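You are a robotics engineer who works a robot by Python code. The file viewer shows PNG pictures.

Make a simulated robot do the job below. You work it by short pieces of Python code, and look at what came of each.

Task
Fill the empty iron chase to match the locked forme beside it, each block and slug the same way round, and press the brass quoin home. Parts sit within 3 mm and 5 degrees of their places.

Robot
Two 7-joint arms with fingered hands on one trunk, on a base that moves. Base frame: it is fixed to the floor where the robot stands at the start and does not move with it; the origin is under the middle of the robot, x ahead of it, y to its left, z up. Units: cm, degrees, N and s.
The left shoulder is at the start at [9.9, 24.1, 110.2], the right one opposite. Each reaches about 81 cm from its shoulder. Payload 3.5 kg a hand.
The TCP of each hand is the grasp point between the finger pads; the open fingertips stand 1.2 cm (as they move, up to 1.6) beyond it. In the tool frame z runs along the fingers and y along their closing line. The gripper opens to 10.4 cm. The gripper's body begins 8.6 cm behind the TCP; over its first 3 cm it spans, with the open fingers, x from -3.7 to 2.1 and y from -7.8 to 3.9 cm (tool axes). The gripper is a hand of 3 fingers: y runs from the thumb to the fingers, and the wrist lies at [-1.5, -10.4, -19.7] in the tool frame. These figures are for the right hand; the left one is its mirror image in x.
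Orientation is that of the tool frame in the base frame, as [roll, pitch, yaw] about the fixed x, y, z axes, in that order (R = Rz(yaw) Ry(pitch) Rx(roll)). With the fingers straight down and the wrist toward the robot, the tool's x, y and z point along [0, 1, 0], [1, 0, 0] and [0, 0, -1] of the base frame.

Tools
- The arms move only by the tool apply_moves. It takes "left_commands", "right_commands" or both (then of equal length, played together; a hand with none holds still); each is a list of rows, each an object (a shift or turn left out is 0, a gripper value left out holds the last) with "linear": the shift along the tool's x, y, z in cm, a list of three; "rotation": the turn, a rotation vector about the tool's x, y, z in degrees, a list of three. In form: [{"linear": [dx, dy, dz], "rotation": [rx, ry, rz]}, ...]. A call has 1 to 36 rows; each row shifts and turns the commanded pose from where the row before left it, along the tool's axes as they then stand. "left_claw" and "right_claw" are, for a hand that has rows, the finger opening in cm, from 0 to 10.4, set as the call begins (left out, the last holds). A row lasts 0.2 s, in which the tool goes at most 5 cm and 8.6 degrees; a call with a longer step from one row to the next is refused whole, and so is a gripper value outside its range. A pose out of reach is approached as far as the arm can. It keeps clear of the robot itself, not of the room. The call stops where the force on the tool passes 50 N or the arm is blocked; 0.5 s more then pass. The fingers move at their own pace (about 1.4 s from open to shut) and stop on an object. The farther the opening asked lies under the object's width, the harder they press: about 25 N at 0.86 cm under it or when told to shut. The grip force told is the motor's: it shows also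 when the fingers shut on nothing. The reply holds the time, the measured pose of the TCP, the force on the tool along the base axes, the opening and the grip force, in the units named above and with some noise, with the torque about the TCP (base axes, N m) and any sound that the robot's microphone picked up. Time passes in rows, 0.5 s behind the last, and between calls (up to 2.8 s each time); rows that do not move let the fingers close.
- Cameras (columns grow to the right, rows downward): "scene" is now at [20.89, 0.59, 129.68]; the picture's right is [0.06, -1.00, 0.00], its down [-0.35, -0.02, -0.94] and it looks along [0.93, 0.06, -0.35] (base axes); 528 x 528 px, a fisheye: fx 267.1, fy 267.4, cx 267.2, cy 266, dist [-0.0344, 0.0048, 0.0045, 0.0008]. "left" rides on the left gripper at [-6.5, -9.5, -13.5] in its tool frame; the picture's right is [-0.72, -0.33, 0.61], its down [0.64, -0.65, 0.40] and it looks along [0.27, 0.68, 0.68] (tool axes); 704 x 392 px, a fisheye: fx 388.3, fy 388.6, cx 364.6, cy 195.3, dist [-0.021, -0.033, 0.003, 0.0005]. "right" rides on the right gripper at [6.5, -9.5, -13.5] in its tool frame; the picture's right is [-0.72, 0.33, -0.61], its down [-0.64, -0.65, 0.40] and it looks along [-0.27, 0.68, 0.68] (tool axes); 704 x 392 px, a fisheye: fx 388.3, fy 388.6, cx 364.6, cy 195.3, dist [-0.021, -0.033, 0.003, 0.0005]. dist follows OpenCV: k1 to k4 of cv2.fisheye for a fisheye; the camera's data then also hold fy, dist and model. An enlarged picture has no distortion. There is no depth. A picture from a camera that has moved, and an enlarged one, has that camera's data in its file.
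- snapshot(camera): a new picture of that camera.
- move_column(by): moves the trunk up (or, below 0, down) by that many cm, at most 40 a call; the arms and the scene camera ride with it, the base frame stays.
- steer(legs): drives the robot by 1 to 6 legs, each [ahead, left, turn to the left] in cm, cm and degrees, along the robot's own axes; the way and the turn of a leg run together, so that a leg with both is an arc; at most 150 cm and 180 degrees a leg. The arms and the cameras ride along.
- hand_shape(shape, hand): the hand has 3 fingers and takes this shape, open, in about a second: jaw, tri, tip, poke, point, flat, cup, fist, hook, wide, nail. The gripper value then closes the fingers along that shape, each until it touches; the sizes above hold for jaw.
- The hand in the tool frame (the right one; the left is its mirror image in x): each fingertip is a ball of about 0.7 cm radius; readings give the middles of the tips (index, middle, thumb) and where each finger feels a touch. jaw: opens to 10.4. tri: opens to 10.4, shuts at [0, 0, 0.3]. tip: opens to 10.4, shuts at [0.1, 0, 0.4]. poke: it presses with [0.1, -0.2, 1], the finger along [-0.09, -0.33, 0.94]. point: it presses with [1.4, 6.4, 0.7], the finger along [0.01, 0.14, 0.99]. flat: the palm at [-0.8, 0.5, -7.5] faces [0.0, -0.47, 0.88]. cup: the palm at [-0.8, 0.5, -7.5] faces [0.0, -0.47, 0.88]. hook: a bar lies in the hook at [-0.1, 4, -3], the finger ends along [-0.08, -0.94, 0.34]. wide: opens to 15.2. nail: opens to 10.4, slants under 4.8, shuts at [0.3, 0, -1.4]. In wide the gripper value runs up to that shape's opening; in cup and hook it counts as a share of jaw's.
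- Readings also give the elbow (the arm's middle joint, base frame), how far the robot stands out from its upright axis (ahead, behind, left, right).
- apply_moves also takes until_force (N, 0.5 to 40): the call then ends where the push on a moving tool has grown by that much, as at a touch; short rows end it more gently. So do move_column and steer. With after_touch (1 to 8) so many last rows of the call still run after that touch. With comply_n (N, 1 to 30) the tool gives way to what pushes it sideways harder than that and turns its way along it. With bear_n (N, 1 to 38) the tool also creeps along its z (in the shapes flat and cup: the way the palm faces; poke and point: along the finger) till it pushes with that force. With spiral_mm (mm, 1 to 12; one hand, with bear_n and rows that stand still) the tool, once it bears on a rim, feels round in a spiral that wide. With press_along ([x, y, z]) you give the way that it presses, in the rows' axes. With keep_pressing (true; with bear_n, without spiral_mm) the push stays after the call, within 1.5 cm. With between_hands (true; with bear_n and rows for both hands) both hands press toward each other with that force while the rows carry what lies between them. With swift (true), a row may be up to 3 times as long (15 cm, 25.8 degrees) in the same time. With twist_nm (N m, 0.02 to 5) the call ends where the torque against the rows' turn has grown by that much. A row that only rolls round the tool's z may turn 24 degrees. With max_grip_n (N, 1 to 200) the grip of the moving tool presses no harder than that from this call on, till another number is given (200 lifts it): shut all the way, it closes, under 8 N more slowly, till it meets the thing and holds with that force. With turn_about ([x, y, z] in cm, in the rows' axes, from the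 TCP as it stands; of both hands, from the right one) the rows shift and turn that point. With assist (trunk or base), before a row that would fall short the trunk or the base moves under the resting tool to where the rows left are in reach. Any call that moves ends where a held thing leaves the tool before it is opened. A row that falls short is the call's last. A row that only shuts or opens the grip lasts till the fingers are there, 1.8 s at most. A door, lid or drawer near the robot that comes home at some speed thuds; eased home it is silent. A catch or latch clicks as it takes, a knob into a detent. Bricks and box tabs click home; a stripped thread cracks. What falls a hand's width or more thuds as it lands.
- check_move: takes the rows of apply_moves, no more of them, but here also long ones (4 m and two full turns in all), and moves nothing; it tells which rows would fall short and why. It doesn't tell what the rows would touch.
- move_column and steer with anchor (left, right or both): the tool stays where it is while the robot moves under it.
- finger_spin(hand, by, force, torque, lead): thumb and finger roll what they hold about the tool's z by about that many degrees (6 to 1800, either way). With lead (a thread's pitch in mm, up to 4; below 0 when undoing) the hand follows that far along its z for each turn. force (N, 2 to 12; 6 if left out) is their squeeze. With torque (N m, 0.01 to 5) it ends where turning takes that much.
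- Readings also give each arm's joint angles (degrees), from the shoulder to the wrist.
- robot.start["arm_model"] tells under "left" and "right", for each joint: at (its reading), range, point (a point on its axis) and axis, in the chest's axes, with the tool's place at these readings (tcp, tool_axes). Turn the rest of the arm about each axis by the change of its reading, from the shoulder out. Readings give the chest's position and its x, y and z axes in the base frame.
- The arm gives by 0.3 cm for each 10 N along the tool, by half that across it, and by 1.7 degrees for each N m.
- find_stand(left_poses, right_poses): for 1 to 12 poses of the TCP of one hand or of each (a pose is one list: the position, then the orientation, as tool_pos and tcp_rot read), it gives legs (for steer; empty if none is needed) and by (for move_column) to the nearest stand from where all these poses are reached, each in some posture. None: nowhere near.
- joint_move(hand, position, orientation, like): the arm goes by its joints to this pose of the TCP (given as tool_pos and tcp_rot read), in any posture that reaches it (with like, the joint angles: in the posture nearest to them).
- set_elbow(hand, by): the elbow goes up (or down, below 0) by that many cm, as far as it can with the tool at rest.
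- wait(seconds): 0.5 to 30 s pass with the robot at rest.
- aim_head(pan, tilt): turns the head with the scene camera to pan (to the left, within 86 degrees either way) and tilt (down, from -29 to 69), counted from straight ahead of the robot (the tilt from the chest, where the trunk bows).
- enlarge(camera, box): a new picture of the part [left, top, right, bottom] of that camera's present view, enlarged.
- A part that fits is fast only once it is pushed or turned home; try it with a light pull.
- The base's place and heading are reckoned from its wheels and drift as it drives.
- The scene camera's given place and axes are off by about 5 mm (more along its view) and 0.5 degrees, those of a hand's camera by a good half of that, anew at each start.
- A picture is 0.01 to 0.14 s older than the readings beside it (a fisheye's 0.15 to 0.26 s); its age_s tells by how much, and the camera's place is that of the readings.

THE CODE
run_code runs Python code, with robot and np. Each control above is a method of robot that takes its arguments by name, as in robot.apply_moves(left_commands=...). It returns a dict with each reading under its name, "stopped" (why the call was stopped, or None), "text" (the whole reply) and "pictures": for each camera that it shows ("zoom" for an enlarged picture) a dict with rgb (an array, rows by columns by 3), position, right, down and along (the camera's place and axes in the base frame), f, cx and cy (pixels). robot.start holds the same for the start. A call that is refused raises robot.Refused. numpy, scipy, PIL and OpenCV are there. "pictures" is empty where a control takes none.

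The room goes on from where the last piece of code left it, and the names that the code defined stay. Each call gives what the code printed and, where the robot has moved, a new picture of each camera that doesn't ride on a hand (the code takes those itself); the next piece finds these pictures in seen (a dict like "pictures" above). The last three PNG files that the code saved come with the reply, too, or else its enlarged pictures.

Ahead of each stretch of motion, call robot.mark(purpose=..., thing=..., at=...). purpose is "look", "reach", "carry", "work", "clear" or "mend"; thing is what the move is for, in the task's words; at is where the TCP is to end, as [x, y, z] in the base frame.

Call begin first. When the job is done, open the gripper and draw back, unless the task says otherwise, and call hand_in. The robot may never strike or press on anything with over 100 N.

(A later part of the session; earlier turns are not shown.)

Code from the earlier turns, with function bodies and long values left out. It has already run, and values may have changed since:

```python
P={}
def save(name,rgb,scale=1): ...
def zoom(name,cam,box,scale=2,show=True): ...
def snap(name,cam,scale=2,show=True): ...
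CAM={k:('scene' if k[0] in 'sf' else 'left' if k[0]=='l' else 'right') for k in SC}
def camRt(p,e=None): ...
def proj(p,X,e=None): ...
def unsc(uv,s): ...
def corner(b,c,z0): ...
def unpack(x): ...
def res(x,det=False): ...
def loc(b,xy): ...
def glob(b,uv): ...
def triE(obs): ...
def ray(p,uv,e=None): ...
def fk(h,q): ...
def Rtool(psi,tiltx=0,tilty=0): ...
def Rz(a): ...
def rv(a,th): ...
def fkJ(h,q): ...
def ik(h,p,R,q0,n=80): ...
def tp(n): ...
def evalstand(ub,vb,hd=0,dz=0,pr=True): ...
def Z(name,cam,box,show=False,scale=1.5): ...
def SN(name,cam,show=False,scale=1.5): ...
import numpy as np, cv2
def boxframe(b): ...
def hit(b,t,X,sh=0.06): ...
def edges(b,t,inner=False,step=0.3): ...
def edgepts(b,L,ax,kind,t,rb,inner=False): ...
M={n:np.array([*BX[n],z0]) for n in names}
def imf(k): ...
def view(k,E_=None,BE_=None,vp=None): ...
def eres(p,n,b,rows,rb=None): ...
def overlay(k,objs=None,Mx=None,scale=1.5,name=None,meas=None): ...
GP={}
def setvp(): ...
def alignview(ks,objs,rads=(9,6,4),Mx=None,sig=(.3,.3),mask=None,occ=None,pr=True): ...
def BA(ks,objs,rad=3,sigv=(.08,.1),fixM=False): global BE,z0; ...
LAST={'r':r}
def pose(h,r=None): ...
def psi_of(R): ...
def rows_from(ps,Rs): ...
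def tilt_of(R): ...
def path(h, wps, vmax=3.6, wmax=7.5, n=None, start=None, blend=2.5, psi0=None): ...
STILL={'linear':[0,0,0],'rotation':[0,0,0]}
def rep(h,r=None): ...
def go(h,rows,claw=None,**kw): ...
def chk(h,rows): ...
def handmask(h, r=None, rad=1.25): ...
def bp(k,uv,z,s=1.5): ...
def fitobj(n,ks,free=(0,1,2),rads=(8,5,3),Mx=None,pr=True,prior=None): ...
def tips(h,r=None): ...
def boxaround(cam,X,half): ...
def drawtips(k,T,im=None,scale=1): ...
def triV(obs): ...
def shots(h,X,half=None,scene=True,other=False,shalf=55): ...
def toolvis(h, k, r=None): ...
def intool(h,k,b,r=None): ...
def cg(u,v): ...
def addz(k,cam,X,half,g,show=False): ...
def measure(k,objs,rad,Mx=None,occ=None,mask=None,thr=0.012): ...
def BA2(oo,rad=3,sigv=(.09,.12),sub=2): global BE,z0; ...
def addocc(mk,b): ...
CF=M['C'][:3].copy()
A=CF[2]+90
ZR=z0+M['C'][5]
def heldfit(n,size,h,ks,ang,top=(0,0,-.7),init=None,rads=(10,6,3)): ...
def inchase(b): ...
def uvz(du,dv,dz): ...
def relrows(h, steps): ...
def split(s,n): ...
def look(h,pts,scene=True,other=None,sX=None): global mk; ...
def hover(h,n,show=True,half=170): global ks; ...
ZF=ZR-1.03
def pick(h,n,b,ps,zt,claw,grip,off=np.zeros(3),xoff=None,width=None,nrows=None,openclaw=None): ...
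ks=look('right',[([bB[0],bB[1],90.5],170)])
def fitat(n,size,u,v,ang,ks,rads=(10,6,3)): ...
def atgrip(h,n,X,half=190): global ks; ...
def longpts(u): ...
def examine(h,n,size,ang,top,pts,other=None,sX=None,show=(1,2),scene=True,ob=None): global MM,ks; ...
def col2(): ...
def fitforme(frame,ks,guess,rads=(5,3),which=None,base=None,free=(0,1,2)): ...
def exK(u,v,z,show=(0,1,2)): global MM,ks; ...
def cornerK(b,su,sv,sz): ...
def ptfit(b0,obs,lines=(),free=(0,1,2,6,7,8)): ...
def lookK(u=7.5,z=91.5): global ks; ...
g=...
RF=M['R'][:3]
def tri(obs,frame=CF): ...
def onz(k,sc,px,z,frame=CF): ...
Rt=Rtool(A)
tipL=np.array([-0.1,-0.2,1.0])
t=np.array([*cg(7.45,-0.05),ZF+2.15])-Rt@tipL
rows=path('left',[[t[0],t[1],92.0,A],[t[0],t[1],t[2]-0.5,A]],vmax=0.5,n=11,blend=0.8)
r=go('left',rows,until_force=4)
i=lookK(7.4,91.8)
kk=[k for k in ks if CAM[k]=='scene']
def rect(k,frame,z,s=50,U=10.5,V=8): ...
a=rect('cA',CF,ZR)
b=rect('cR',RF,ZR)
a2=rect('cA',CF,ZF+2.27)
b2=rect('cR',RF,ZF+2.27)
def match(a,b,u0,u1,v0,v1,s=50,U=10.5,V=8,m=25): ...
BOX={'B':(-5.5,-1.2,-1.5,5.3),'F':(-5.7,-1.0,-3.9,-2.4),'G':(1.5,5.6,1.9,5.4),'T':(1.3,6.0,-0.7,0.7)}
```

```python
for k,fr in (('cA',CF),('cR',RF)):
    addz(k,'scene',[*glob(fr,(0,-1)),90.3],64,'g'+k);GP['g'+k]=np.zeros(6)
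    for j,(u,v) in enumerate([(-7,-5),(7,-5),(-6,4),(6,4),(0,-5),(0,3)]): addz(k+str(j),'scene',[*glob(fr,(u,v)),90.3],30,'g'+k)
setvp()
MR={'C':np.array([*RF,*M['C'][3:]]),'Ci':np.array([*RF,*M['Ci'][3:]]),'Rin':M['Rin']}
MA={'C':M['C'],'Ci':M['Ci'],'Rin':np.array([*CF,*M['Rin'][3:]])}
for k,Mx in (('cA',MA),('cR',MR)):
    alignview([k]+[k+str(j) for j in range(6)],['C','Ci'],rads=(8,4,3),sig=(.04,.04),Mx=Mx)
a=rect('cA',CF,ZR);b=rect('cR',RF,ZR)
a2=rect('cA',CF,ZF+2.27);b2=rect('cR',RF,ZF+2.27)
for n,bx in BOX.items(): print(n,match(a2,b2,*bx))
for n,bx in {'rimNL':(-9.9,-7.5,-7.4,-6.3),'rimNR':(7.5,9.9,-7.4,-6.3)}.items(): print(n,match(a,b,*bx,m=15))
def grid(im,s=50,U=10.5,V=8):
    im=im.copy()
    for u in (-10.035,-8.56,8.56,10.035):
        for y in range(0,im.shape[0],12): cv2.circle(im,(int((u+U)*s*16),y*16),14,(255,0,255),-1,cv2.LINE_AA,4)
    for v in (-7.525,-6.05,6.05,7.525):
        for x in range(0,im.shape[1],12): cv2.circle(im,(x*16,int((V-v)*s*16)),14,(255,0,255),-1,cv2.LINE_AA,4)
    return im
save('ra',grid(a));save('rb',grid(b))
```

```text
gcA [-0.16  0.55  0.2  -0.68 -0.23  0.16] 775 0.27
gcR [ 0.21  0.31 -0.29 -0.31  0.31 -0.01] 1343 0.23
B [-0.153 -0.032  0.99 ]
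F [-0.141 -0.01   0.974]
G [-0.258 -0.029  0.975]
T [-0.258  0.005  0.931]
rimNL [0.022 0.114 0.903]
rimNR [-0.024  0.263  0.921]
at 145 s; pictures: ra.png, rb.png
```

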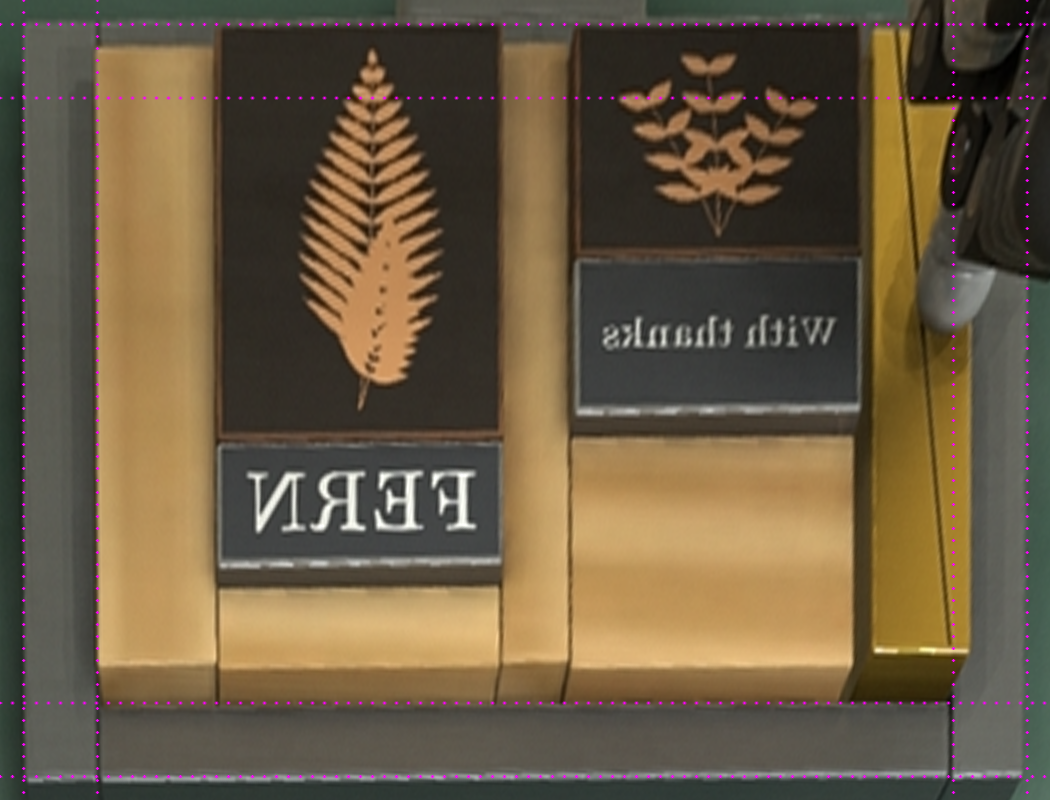

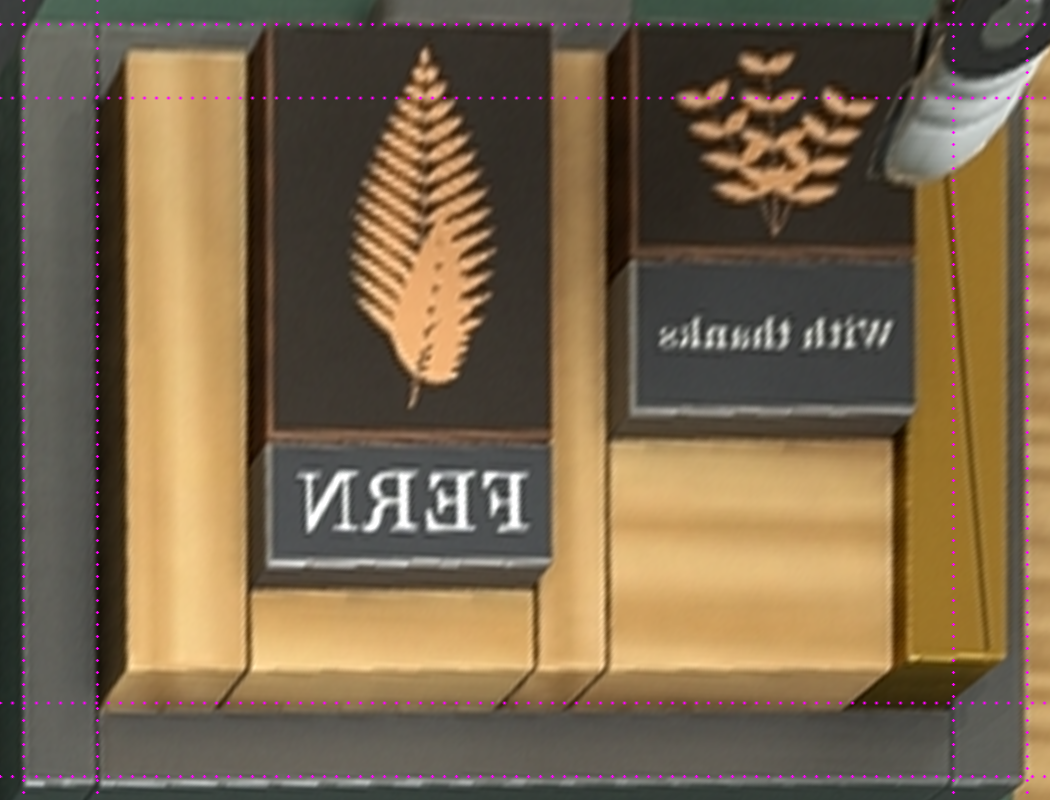

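```python
GP['scene53']=GP['scene52'].copy();GP['right53']=GP['right52'].copy();setvp()
tri([('s53n',2,(486,557)),('r53n',1.5,(590,426))]);tri([('s53n',2,(639,552)),('r53n',1.5,(574,587))])
print('T corner');tri([('s53n',2,(384,283)),('r53',1.5,(474,598))])
p,R=pose('left');robot.mark(purpose='work',thing='brass quoin',at=[float(p[0]),float(p[1]),float(p[2]-0.2)])
r=go('left',[STILL]*6,bear_n=15,press_along=[0,0,1])
i=lookK(7.4,91.8)
overlay(f's{i}n',['Ci'],scale=2);overlay(f'r{i}n',['Ci']);overlay(f'r{i}f',['Ci'])
```

```text
[ 6.64 -6.02] h 2.08 [ 0.  0.  0. -0.]
[ 8.47 -5.98] h 2.04 [-0. -0. -0.  0.]
T corner
[ 6.27 -1.56] h 2.28 [ 0.    0.01  0.01 -0.  ]
left t 146.2 stop None pos [73.15 -3.55 92.68] psi 20.6 tilt [-0.4 -0.2] F [2.3, -1.1, 15.0] T [-0.07, -0.1, 0.0] open 0.0 grip 0.1 
  tips [[-0.22, -0.2, 0.28], [0.89, -0.36, -4.71], [-0.63, -0.3, -4.14]] q [107.2, -1.5, -91.2, 79.1, 57.2, -89.1, 89.9]
  | left_mean force: [3.03, -1.02, 11.73]
  | left_touch: [[-0.56, 0.37, 0.94], -, -]
  | right_mean force: [-0.26, -0.2, -0.02]
  | left joints allow a turn about the tool's z of: [120.0, -40.0]
scene54 [ 0.33  0.15  0.28 -0.22  0.29 -0.02] 857 0.25
right54 [-0.15  0.2  -0.16 -0.01 -0.02 -0.1 ] 1143 0.24
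at 146 s; pictures: scene, s54n_o.png, r54n_o.png, r54f_o.png
```

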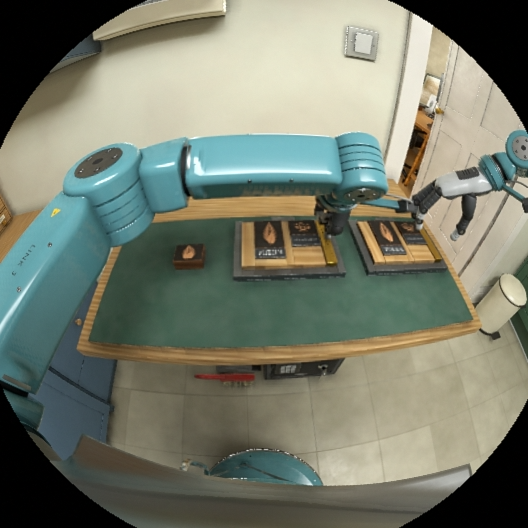

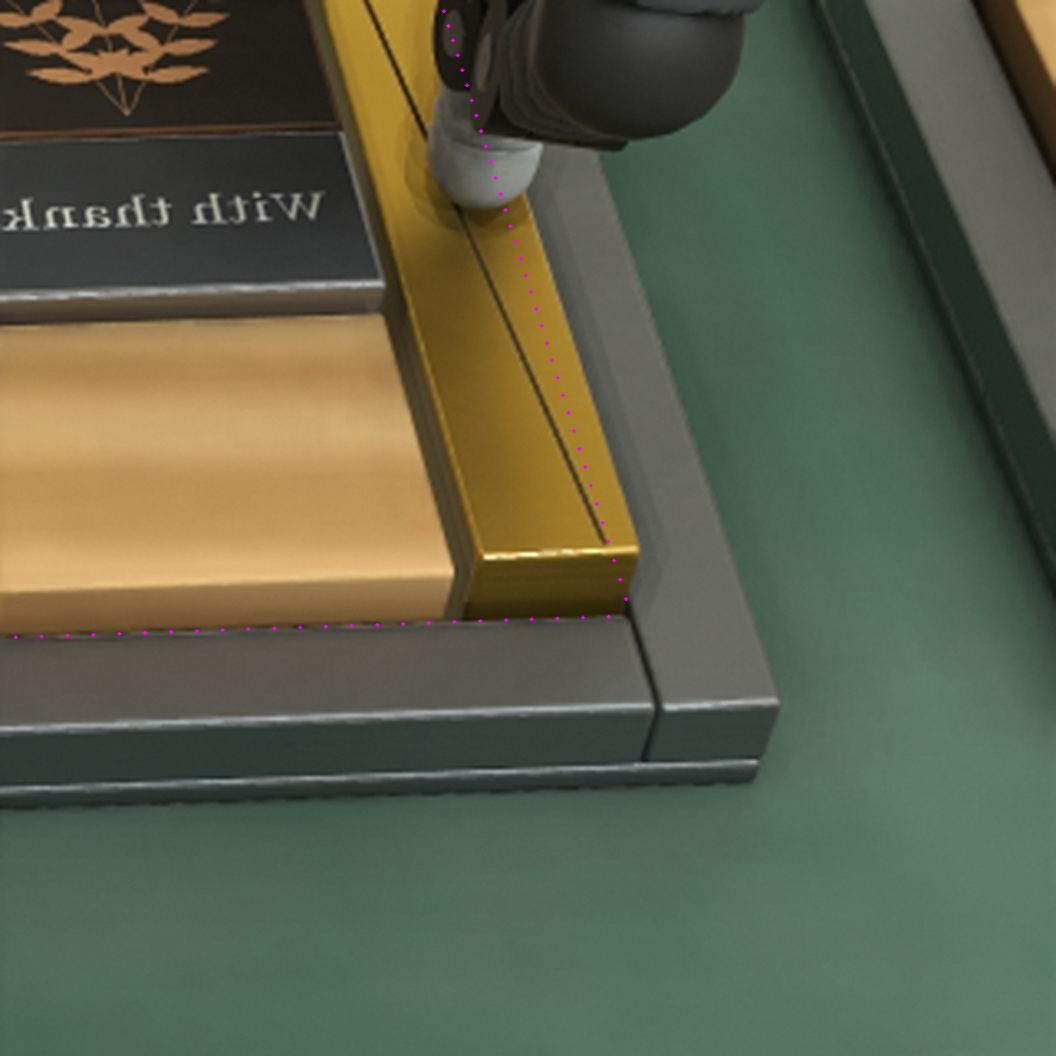

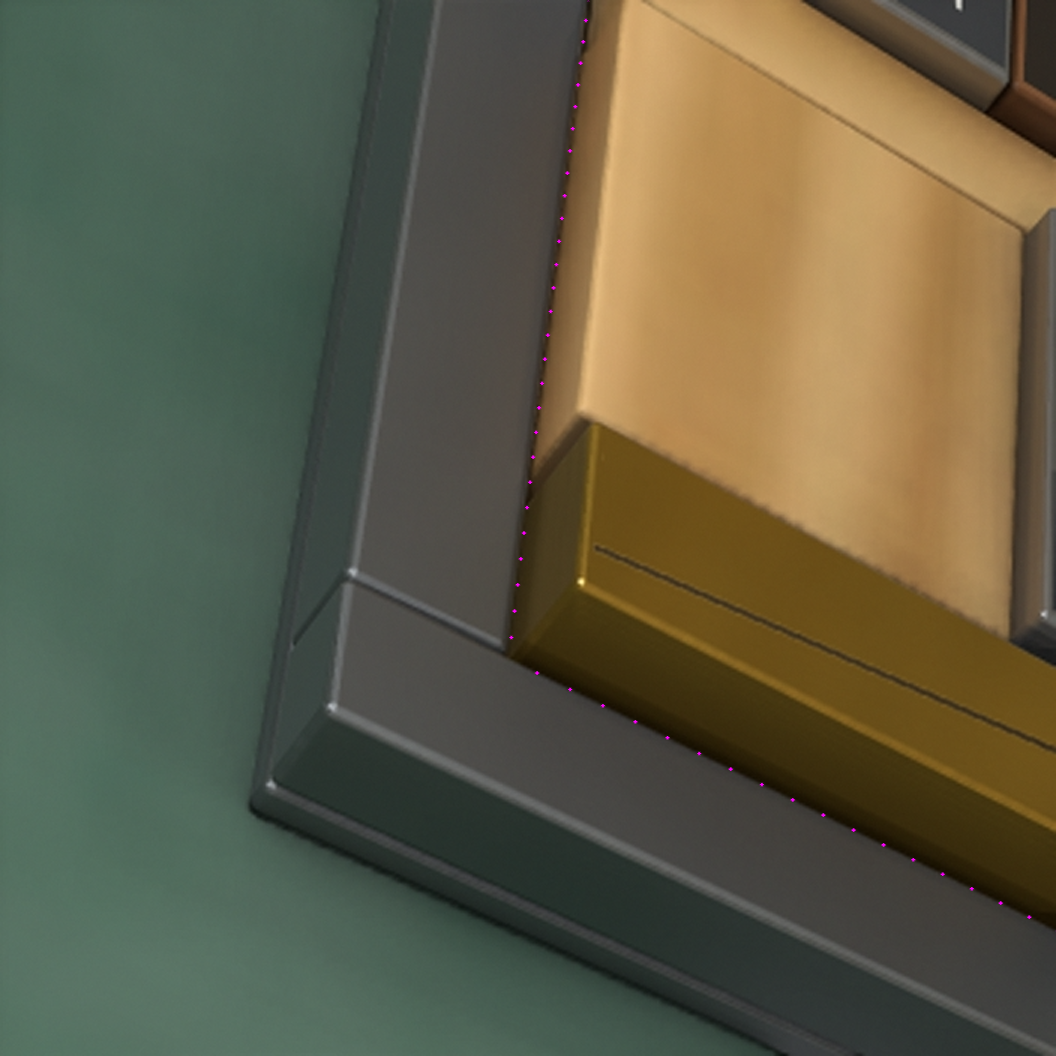

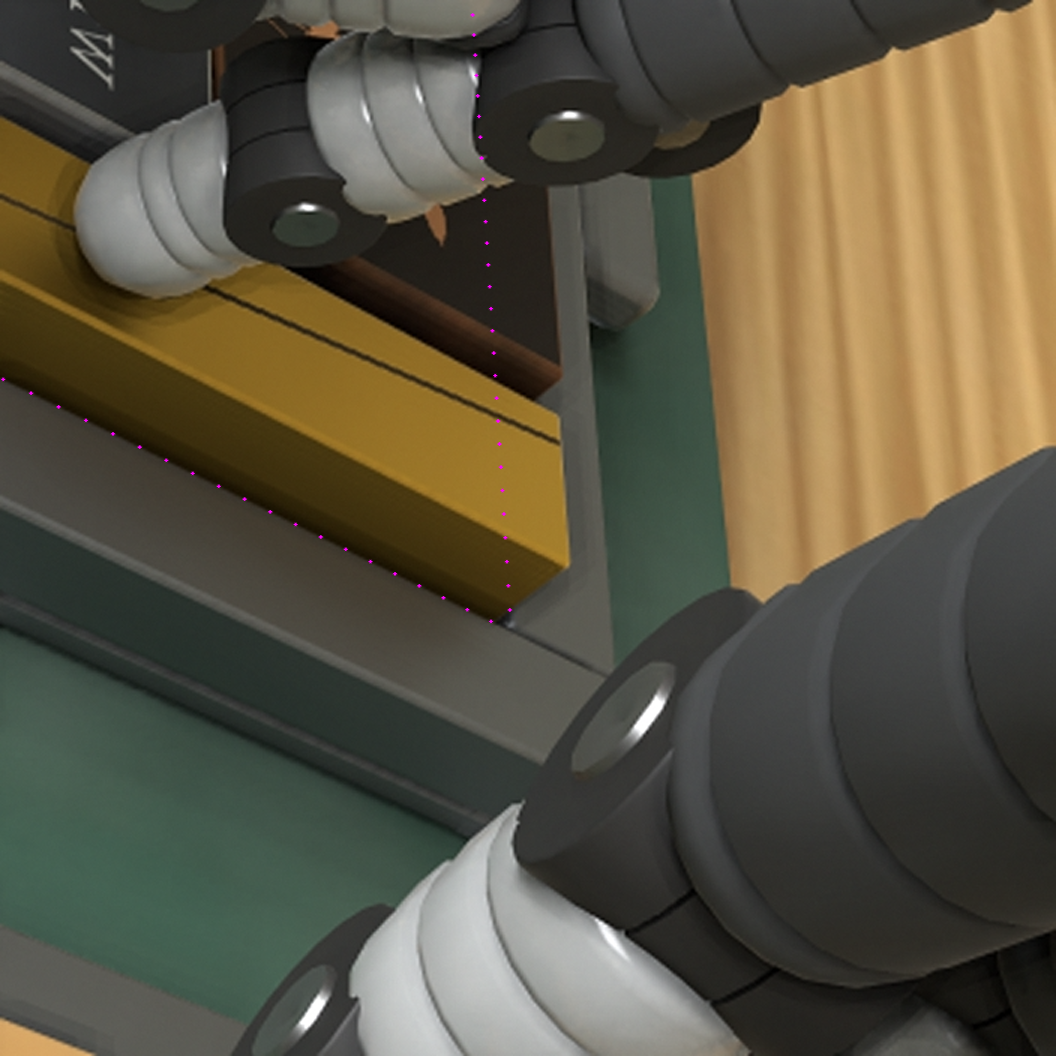

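```python
pl,Rl=pose('left');pr_,Rr=pose('right')
tl=[61,14,106];tr=[65,-30,106]
robot.mark(purpose='clear',thing='brass quoin',at=tl)
L=path('left',[[pl[0],pl[1],99.5,A],[*tl,5]],n=12,blend=4)
Rw=path('right',[[pr_[0]-1,pr_[1]-1,103,82],[*tr,60]],n=12,blend=3)
c=robot.check_move(left_commands=L,right_commands=Rw);print(c['text'])
assert 'every row is in reach' in c['text']
r=robot.apply_moves(left_commands=L,right_commands=Rw,right_claw=9.0,max_grip_n=200);LAST['r']=r;rep('left');rep('right')
r=robot.hand_shape(shape='jaw',hand='left');LAST['r']=r;rep('left')
```

```text
every row is in reach
left fingertips at the last pose, as now bent (base frame): [[60.9, 13.8, 105.1], [60.6, 14.9, 110.1], [60.8, 13.4, 109.5]]
right fingertips at the last pose, as now bent (base frame): [[66.5, -26.5, 105.5], [67.9, -27.3, 105.5], [63.1, -33.5, 105.6]]
left t 149.0 stop None pos [ 60.92  14.03 105.39] psi 4.7 tilt [0.3 0.1] F [-0.3, 0.6, -0.3] T [0.01, 0.0, 0.01] open 0.0 grip 0.0 
  tips [[-0.18, 0.06, 0.26], [0.89, -0.36, -4.71], [-0.63, -0.3, -4.14]] q [116.2, 41.1, -73.9, 119.8, 76.1, -94.8, 69.5]
  | left joints allow a turn about the tool's z of: [190.0, -140.0]
  | right joints allow a turn about the tool's z of: [180.0, -150.0]
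right t 149.0 stop None pos [ 65.06 -29.98 106.  ] psi 60.0 tilt [0.2 0. ] F [0.2, 0.6, 0.2] T [-0.02, -0.06, 0.01] open 9.14 grip 0.0 
  tips [[0.54, 5.22, 0.36], [-1.1, 5.29, 0.31], [-0.09, -5.32, 0.34]] q [117.1, 79.2, -74.0, 114.5, 111.4, -79.3, -8.1]
  | left joints allow a turn about the tool's z of: [190.0, -140.0]
  | right joints allow a turn about the tool's z of: [180.0, -150.0]
left t 149.9 stop None pos [ 60.96  14.01 105.38] psi 4.9 tilt [0.4 0.2] F [-0.1, 0.5, -0.4] T [0.02, -0.02, 0.0] open 9.33 grip 0.0 
  tips [[-0.51, 5.33, 0.44], [1.07, 5.12, 0.47], [0.0, -5.54, 0.25]] q [116.2, 41.0, -74.0, 119.6, 76.1, -94.9, 69.5]
at 150 s; pictures: scene
```

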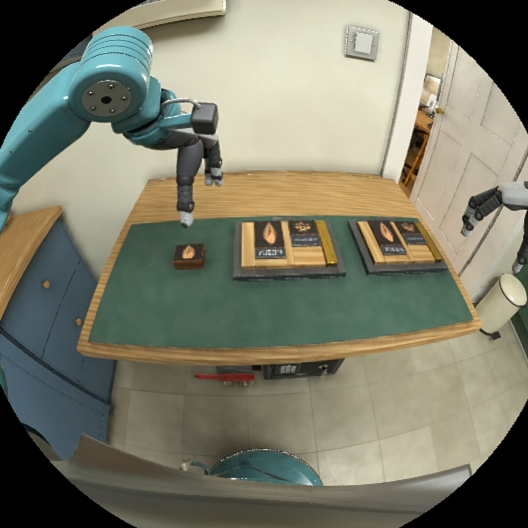

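```python
mk=lambda p,X: np.zeros(len(X),bool)
addz('fA','scene',[*cg(0,-0.5),90.5],60,'fs');addz('fR','scene',[*glob(RF,(0,-0.5)),90.5],56,'fs');addz('fD','scene',[61.84,19.89,90],30,'fs');GP['fs']=np.zeros(6)
addz('fl','left',[*cg(0,0),90.5],150,'fl');GP['fl']=np.zeros(6)
addz('fr','right',[*cg(3,0),90.5],110,'frr');addz('frR','right',[*glob(RF,(0,0)),90.5],170,'frr');GP['frr']=np.zeros(6);setvp()
MA={k:M[k] for k in ('C','Ci','R','D')};MA['Rin']=M['Rin'];MA['Cin']=np.array([*CF,*M['Rin'][3:]])
alignview(['fA','fR','fD'],['C','R','D'],rads=(5,3),sig=(.03,.03),Mx=MA)
alignview(['fl'],['C','R'],rads=(12,6,3),sig=(.1,.08),Mx=MA);alignview(['fr','frR'],['C','R'],rads=(12,6,3),sig=(.1,.08),Mx=MA)
g['K']=(7.55,0)
print('mine');XA,oA=fitforme(CF,['fA','fl','fr'],g,rads=(5,3))
gr={n:(v[0]+(0.1 if n in 'GTQN' else 0.04 if n!='K' else 0),v[1]+(0.08 if n in 'BFGT' else 0)) for n,v in g.items()}
print('ref');XB,oB=fitforme(RF,['fR','frR'],gr,rads=(5,3))
for n in g: print(n,(np.array(oA[n])-oB[n])[:3].round(2))
MM=dict(M);MM['D']=M['D'].copy();fitobj('D',['fD'],Mx=MM,rads=(5,3));print(MM['D']-M['D'])
save('fA',cv2.resize(np.asarray(P['fA']['rgb']).astype(np.uint8),None,fx=2,fy=2,interpolation=cv2.INTER_CUBIC))
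save('fR',cv2.resize(np.asarray(P['fR']['rgb']).astype(np.uint8),None,fx=2,fy=2,interpolation=cv2.INTER_CUBIC))
save('fl',cv2.resize(np.asarray(P['fl']['rgb']).astype(np.uint8),None,fx=1.5,fy=1.5,interpolation=cv2.INTER_CUBIC))
```

```text
fs [ 0.06  0.01  0.01 -0.02  0.05 -0.  ] 752 0.21
fl [ 2.4   1.79 -1.57 -3.44  4.77  0.15] 404 0.16
frr [ 0.33 -0.02 -0.94  0.16  0.09  0.04] 888 0.17
mine
W [-7.34 -0.01  0.16  0.  ]
B [-3.44  1.87 -0.34  0.  ]
F [-3.46 -3.08  0.01  0.  ]
S [-3.4  -5.3   0.14  0.  ]
N [0.01 0.01 0.66 0.  ]
Q [ 3.54 -3.84  0.17  0.  ]
T [3.57 0.1  0.11 0.  ]
G [3.73 3.82 0.35 0.  ]
K [ 7.49 -0.05  0.34  0.  ]
ref
W [-7.31  0.01 -0.01  0.  ]
B [-3.31  1.97  0.5   0.  ]
F [-3.28 -2.94 -0.03  0.  ]
S [-3.29 -5.19  0.02  0.  ]
N [ 0.21 -0.01  0.03  0.  ]
Q [ 3.78 -3.74 -0.    0.  ]
T [3.77 0.28 0.11 0.  ]
G [ 3.73  3.75 -0.14  0.  ]
K [ 7.81 -0.01  0.07  0.  ]
W [-0.03 -0.02  0.17]
B [-0.13 -0.1  -0.84]
F [-0.18 -0.14  0.04]
S [-0.11 -0.11  0.12]
N [-0.2   0.02  0.63]
Q [-0.24 -0.1   0.17]
T [-0.2  -0.18  0.  ]
G [0.   0.07 0.49]
K [-0.32 -0.04  0.27]
D ['fD'] [ 61.85  19.87 -69.25   5.5    4.47   2.24  89.08] 105 0.34
[ 0.01253685 -0.0252528  -0.02592026  0.          0.          0.          0.        ]
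at 150 s; pictures: fA.png, fR.png, fl.png
```

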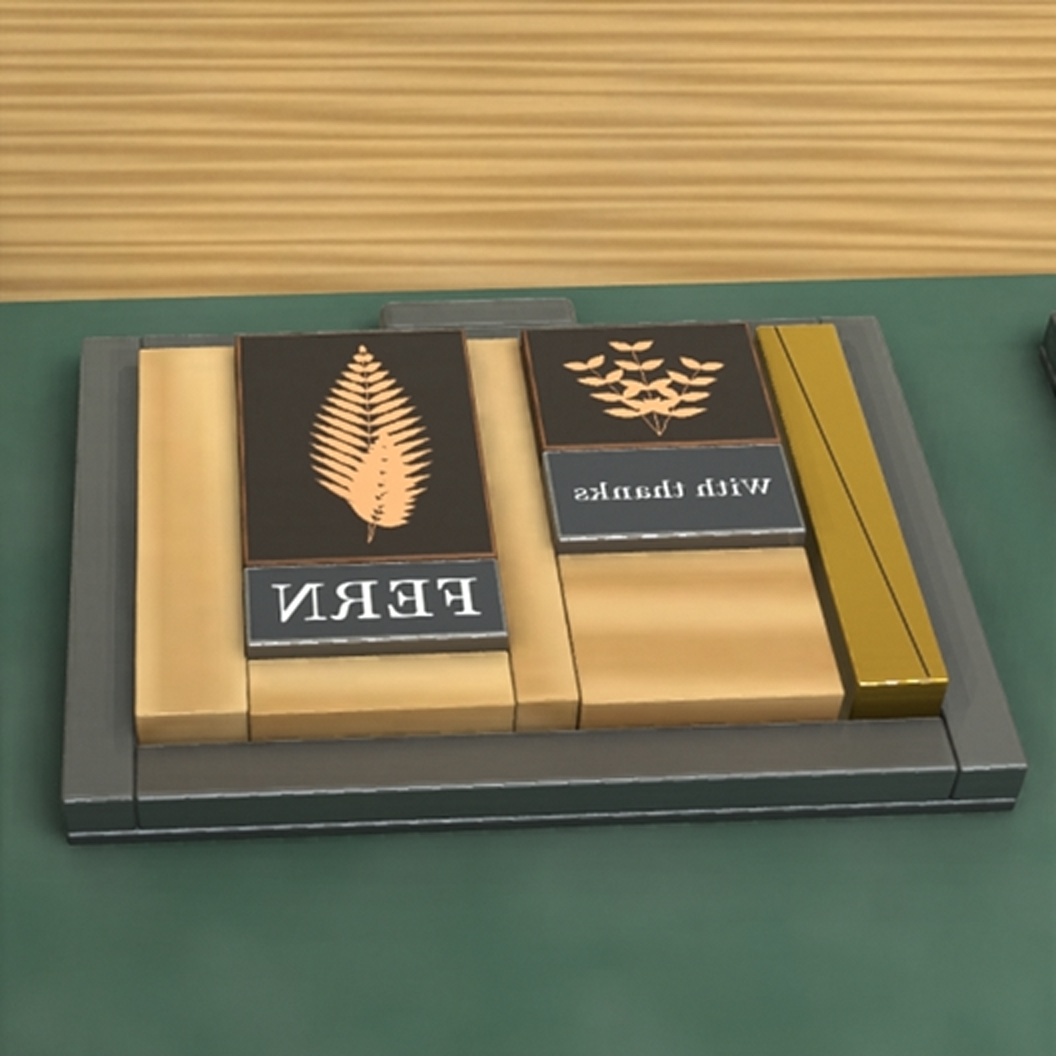

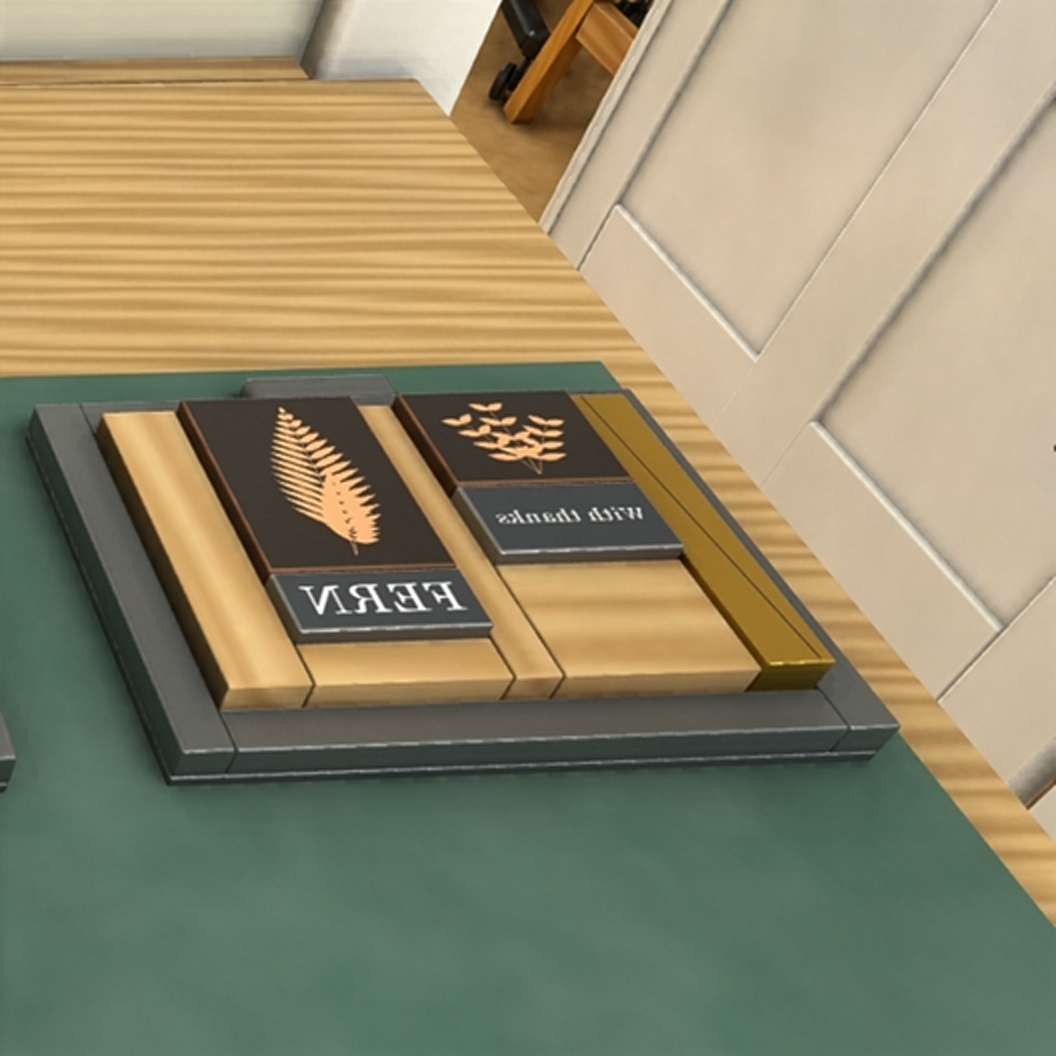

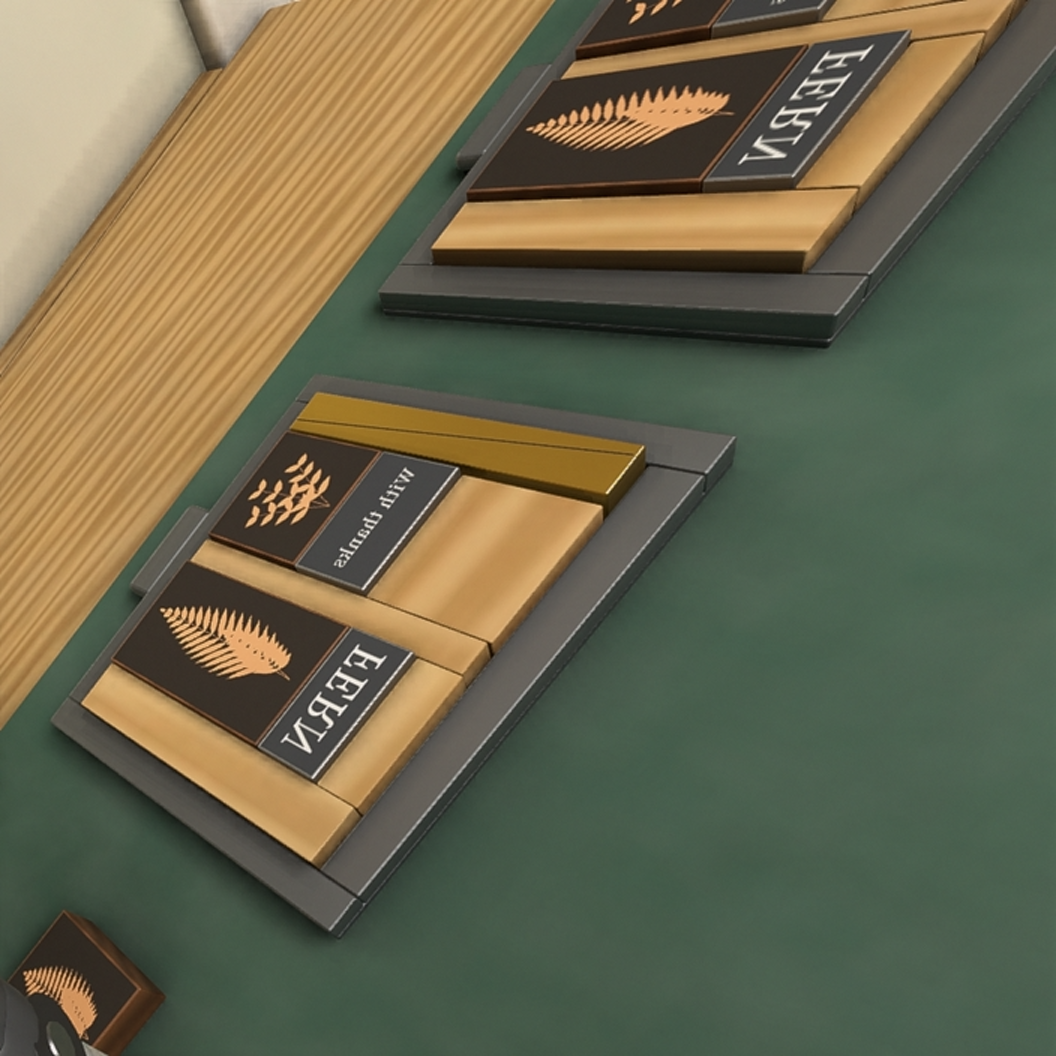

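```python
def rectw(k,frame,z,u0,u1,v0,v1,s=100):
    p=view(k);uu,vv=np.meshgrid(u0+np.arange(int(round((u1-u0)*s)))/s,v1-np.arange(int(round((v1-v0)*s)))/s)
    t=np.radians(frame[2]);X=np.stack([frame[0]+uu*np.cos(t)-vv*np.sin(t),frame[1]+uu*np.sin(t)+vv*np.cos(t),np.full_like(uu,z)],-1)
    q=proj(p,X.reshape(-1,3)).reshape(*uu.shape,2).astype(np.float32)
    return cv2.remap(np.asarray(P[k]['rgb']).astype(np.float32),q[...,0],q[...,1],cv2.INTER_CUBIC)
spots={'NL':(-8,-6.5),'NR':(8,-6.5),'FL':(-8,7),'FR':(8,7),'G':(3.7,3.7),'T':(3.7,0),'B':(-3.3,2),'F':(-3.3,-3.2)}
for nm,fr in (('a',CF),('b',RF)):
    for sname,(u,v) in spots.items():
        addz(nm+sname,'scene',[*glob(fr,(u,v)),ZR if len(sname)==2 else ZF+2.27],30,'fs')
rowsim=[]
for nm,fr in (('a',CF),('b',RF)):
    tiles=[]
    for sname in ('NL','NR','FL','FR'):
        u,v=spots[sname];uc=np.sign(u)*8.8;vc=np.sign(v)*6.8
        im=np.clip(rectw(nm+sname,fr,ZR,uc-1.75,uc+1.75,vc-1.75,vc+1.75)*1.5,0,255).astype(np.uint8)
        for uu in (8.56,10.035):
            for y in range(0,350,14): cv2.circle(im,(int(round((np.sign(u)*uu-uc+1.75)*100)),y),1,(255,0,255),-1)
        for vv in (6.05,7.525):
            for x in range(0,350,14): cv2.circle(im,(x,int(round((vc+1.75-np.sign(v)*vv)*100))),1,(255,0,255),-1)
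        tiles.append(im)
    rowsim.append(np.hstack(tiles))
save('corners',np.vstack(rowsim))
def mt(nm,bx,z,m=0.5):
    u0,u1,v0,v1=bx
    a=rectw('a'+nm,CF,z,u0-m,u1+m,v0-m,v1+m).mean(2);b=rectw('b'+nm,RF,z,u0,u1,v0,v1).mean(2)
    R=cv2.matchTemplate(cv2.GaussianBlur(a,(0,0),2),cv2.GaussianBlur(b,(0,0),2),cv2.TM_CCOEFF_NORMED);y,x=np.unravel_index(R.argmax(),R.shape)
    return np.array([x/100-m,m-y/100,R.max()]).round(3)
for n,bx in BOX.items(): print(n,mt(n,bx,ZF+2.27))
```

```text
B [-0.13  -0.1    0.997]
F [-0.12  -0.08   0.995]
G [-0.23  -0.16   0.995]
T [-0.22  -0.1    0.991]
at 150 s; pictures: corners.png
```

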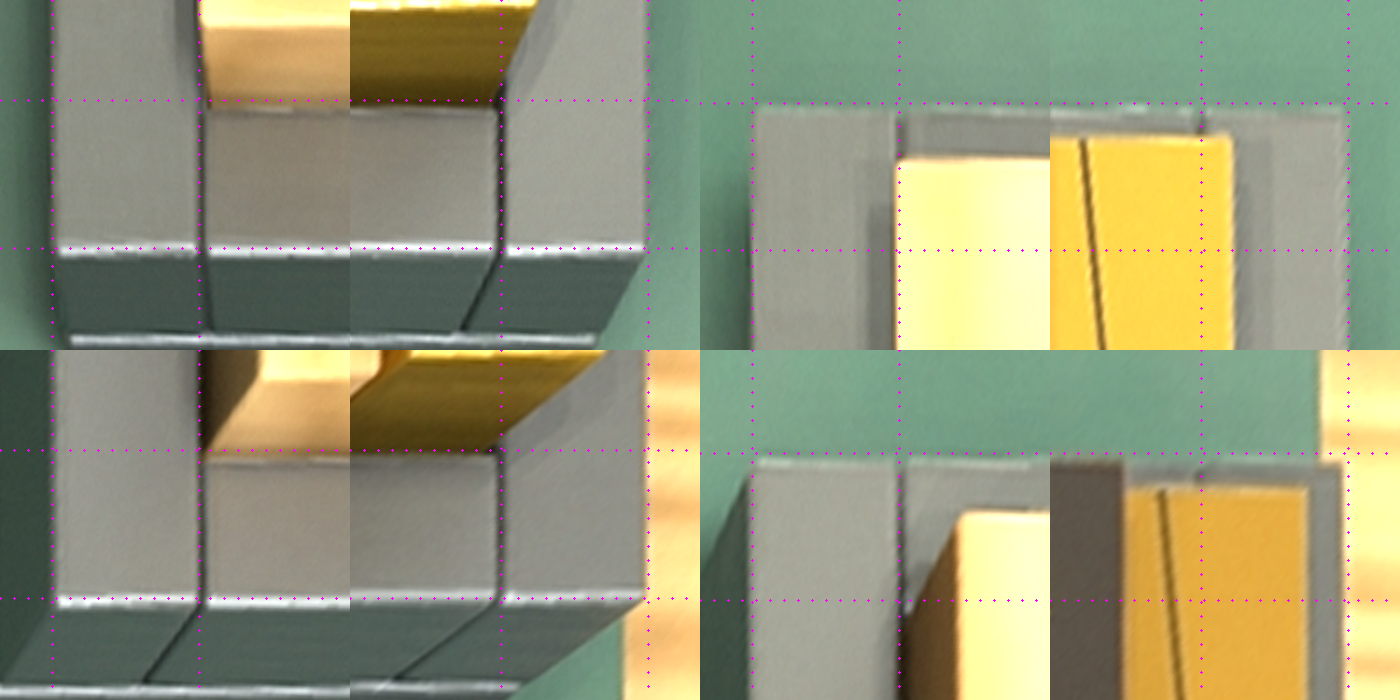

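```python
print({c:(loc(CF,view(k)['position']).round(1),round(view(k)['position'][2]-ZF,1)) for c,k in (('scene','fA'),('left','fl'),('right','fr'))})
GP['fl']=np.zeros(6);setvp();alignview(['fl'],['C','R'],rads=(20,12,6,3),sig=(.02,.02),Mx=MA)
tiles=[]
for nm,fr in (('a',CF),('b',RF)):
    row=[]
    for cam,gname,half in (('scene','fs',30),('right','frr',45),('left','fl',45)):
        k=nm+cam+'G'
        try:
            addz(k,cam,[*glob(fr,(4.5,3.7)),ZF+2.2],half,gname)
            row.append(np.clip(rectw(k,fr,ZF+2.27,4.2,8.8,1,7),0,255).astype(np.uint8))
        except Exception as e: print(k,e);row.append(np.zeros((600,460,3),np.uint8))
    tiles.append(np.hstack(row))
save('gap',np.vstack(tiles))
def mt2(ka,kb,bx,z,m=0.5,fa=CF,fb=RF):
    u0,u1,v0,v1=bx
    a=rectw(ka,fa,z,u0-m,u1+m,v0-m,v1+m).mean(2);b=rectw(kb,fb,z,u0,u1,v0,v1).mean(2)
    R=cv2.matchTemplate(cv2.GaussianBlur(a,(0,0),2),cv2.GaussianBlur(b,(0,0),2),cv2.TM_CCOEFF_NORMED);y,x=np.unravel_index(R.argmax(),R.shape)
    return np.array([x/100-m,m-y/100,R.max()]).round(3)
for cam in ('scene','right','left'):
    try: print(cam,'G',mt2('a'+cam+'G','b'+cam+'G',BOX['G'],ZF+2.27),'K',mt2('a'+cam+'G','b'+cam+'G',(6.9,7.9,3,6.3),ZF+2.06))
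    except Exception as e: print(cam,e)
```

```text
{'scene': (array([ -5.9, -36.7]), np.float64(36.0)), 'left': (array([ -9.7, -18.7]), np.float64(27.8)), 'right': (array([ 30.6, -28.6]), np.float64(30.8))}
fl [-0.69 -0.4  -1.08 -0.    0.   -0.24] 514 0.14
scene G [-0.23  -0.14   0.996] K [-0.04  -0.02   0.938]
right G [-0.5   -0.33   0.337] K [ 0.33  -0.29   0.962]
left G [-0.5  0.5  1. ] K [-0.5  0.5  1. ]
at 150 s; pictures: gap.png
```

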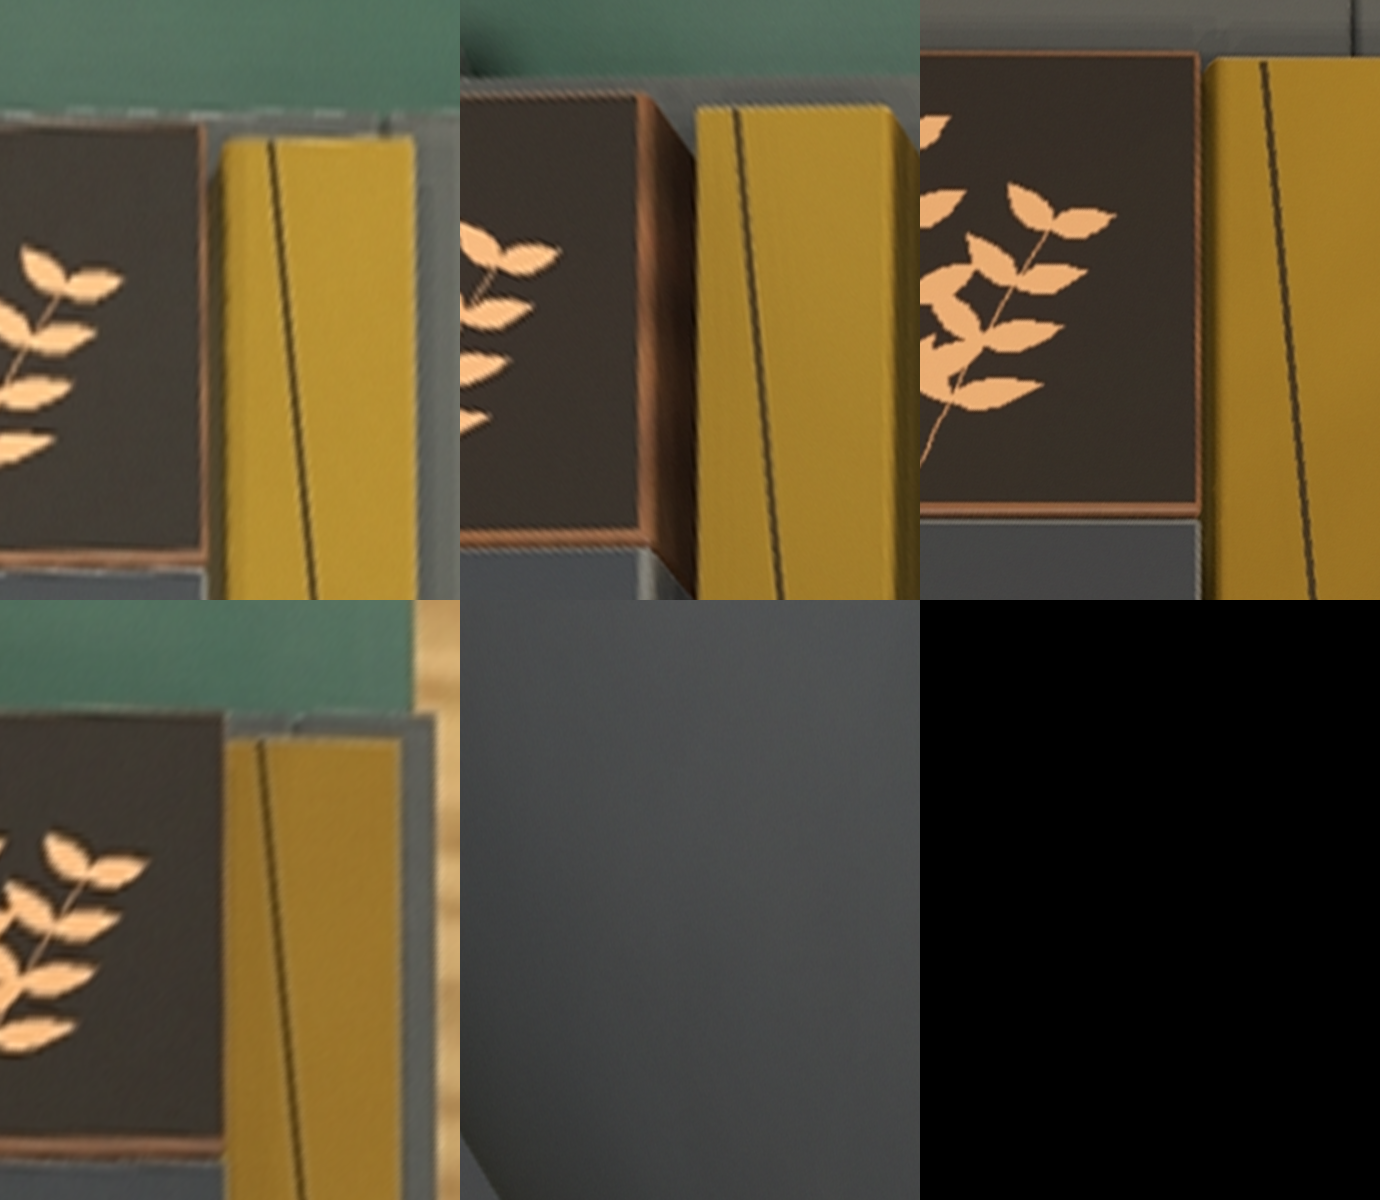

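Request:
hand_in()

```text
Handed in.
```

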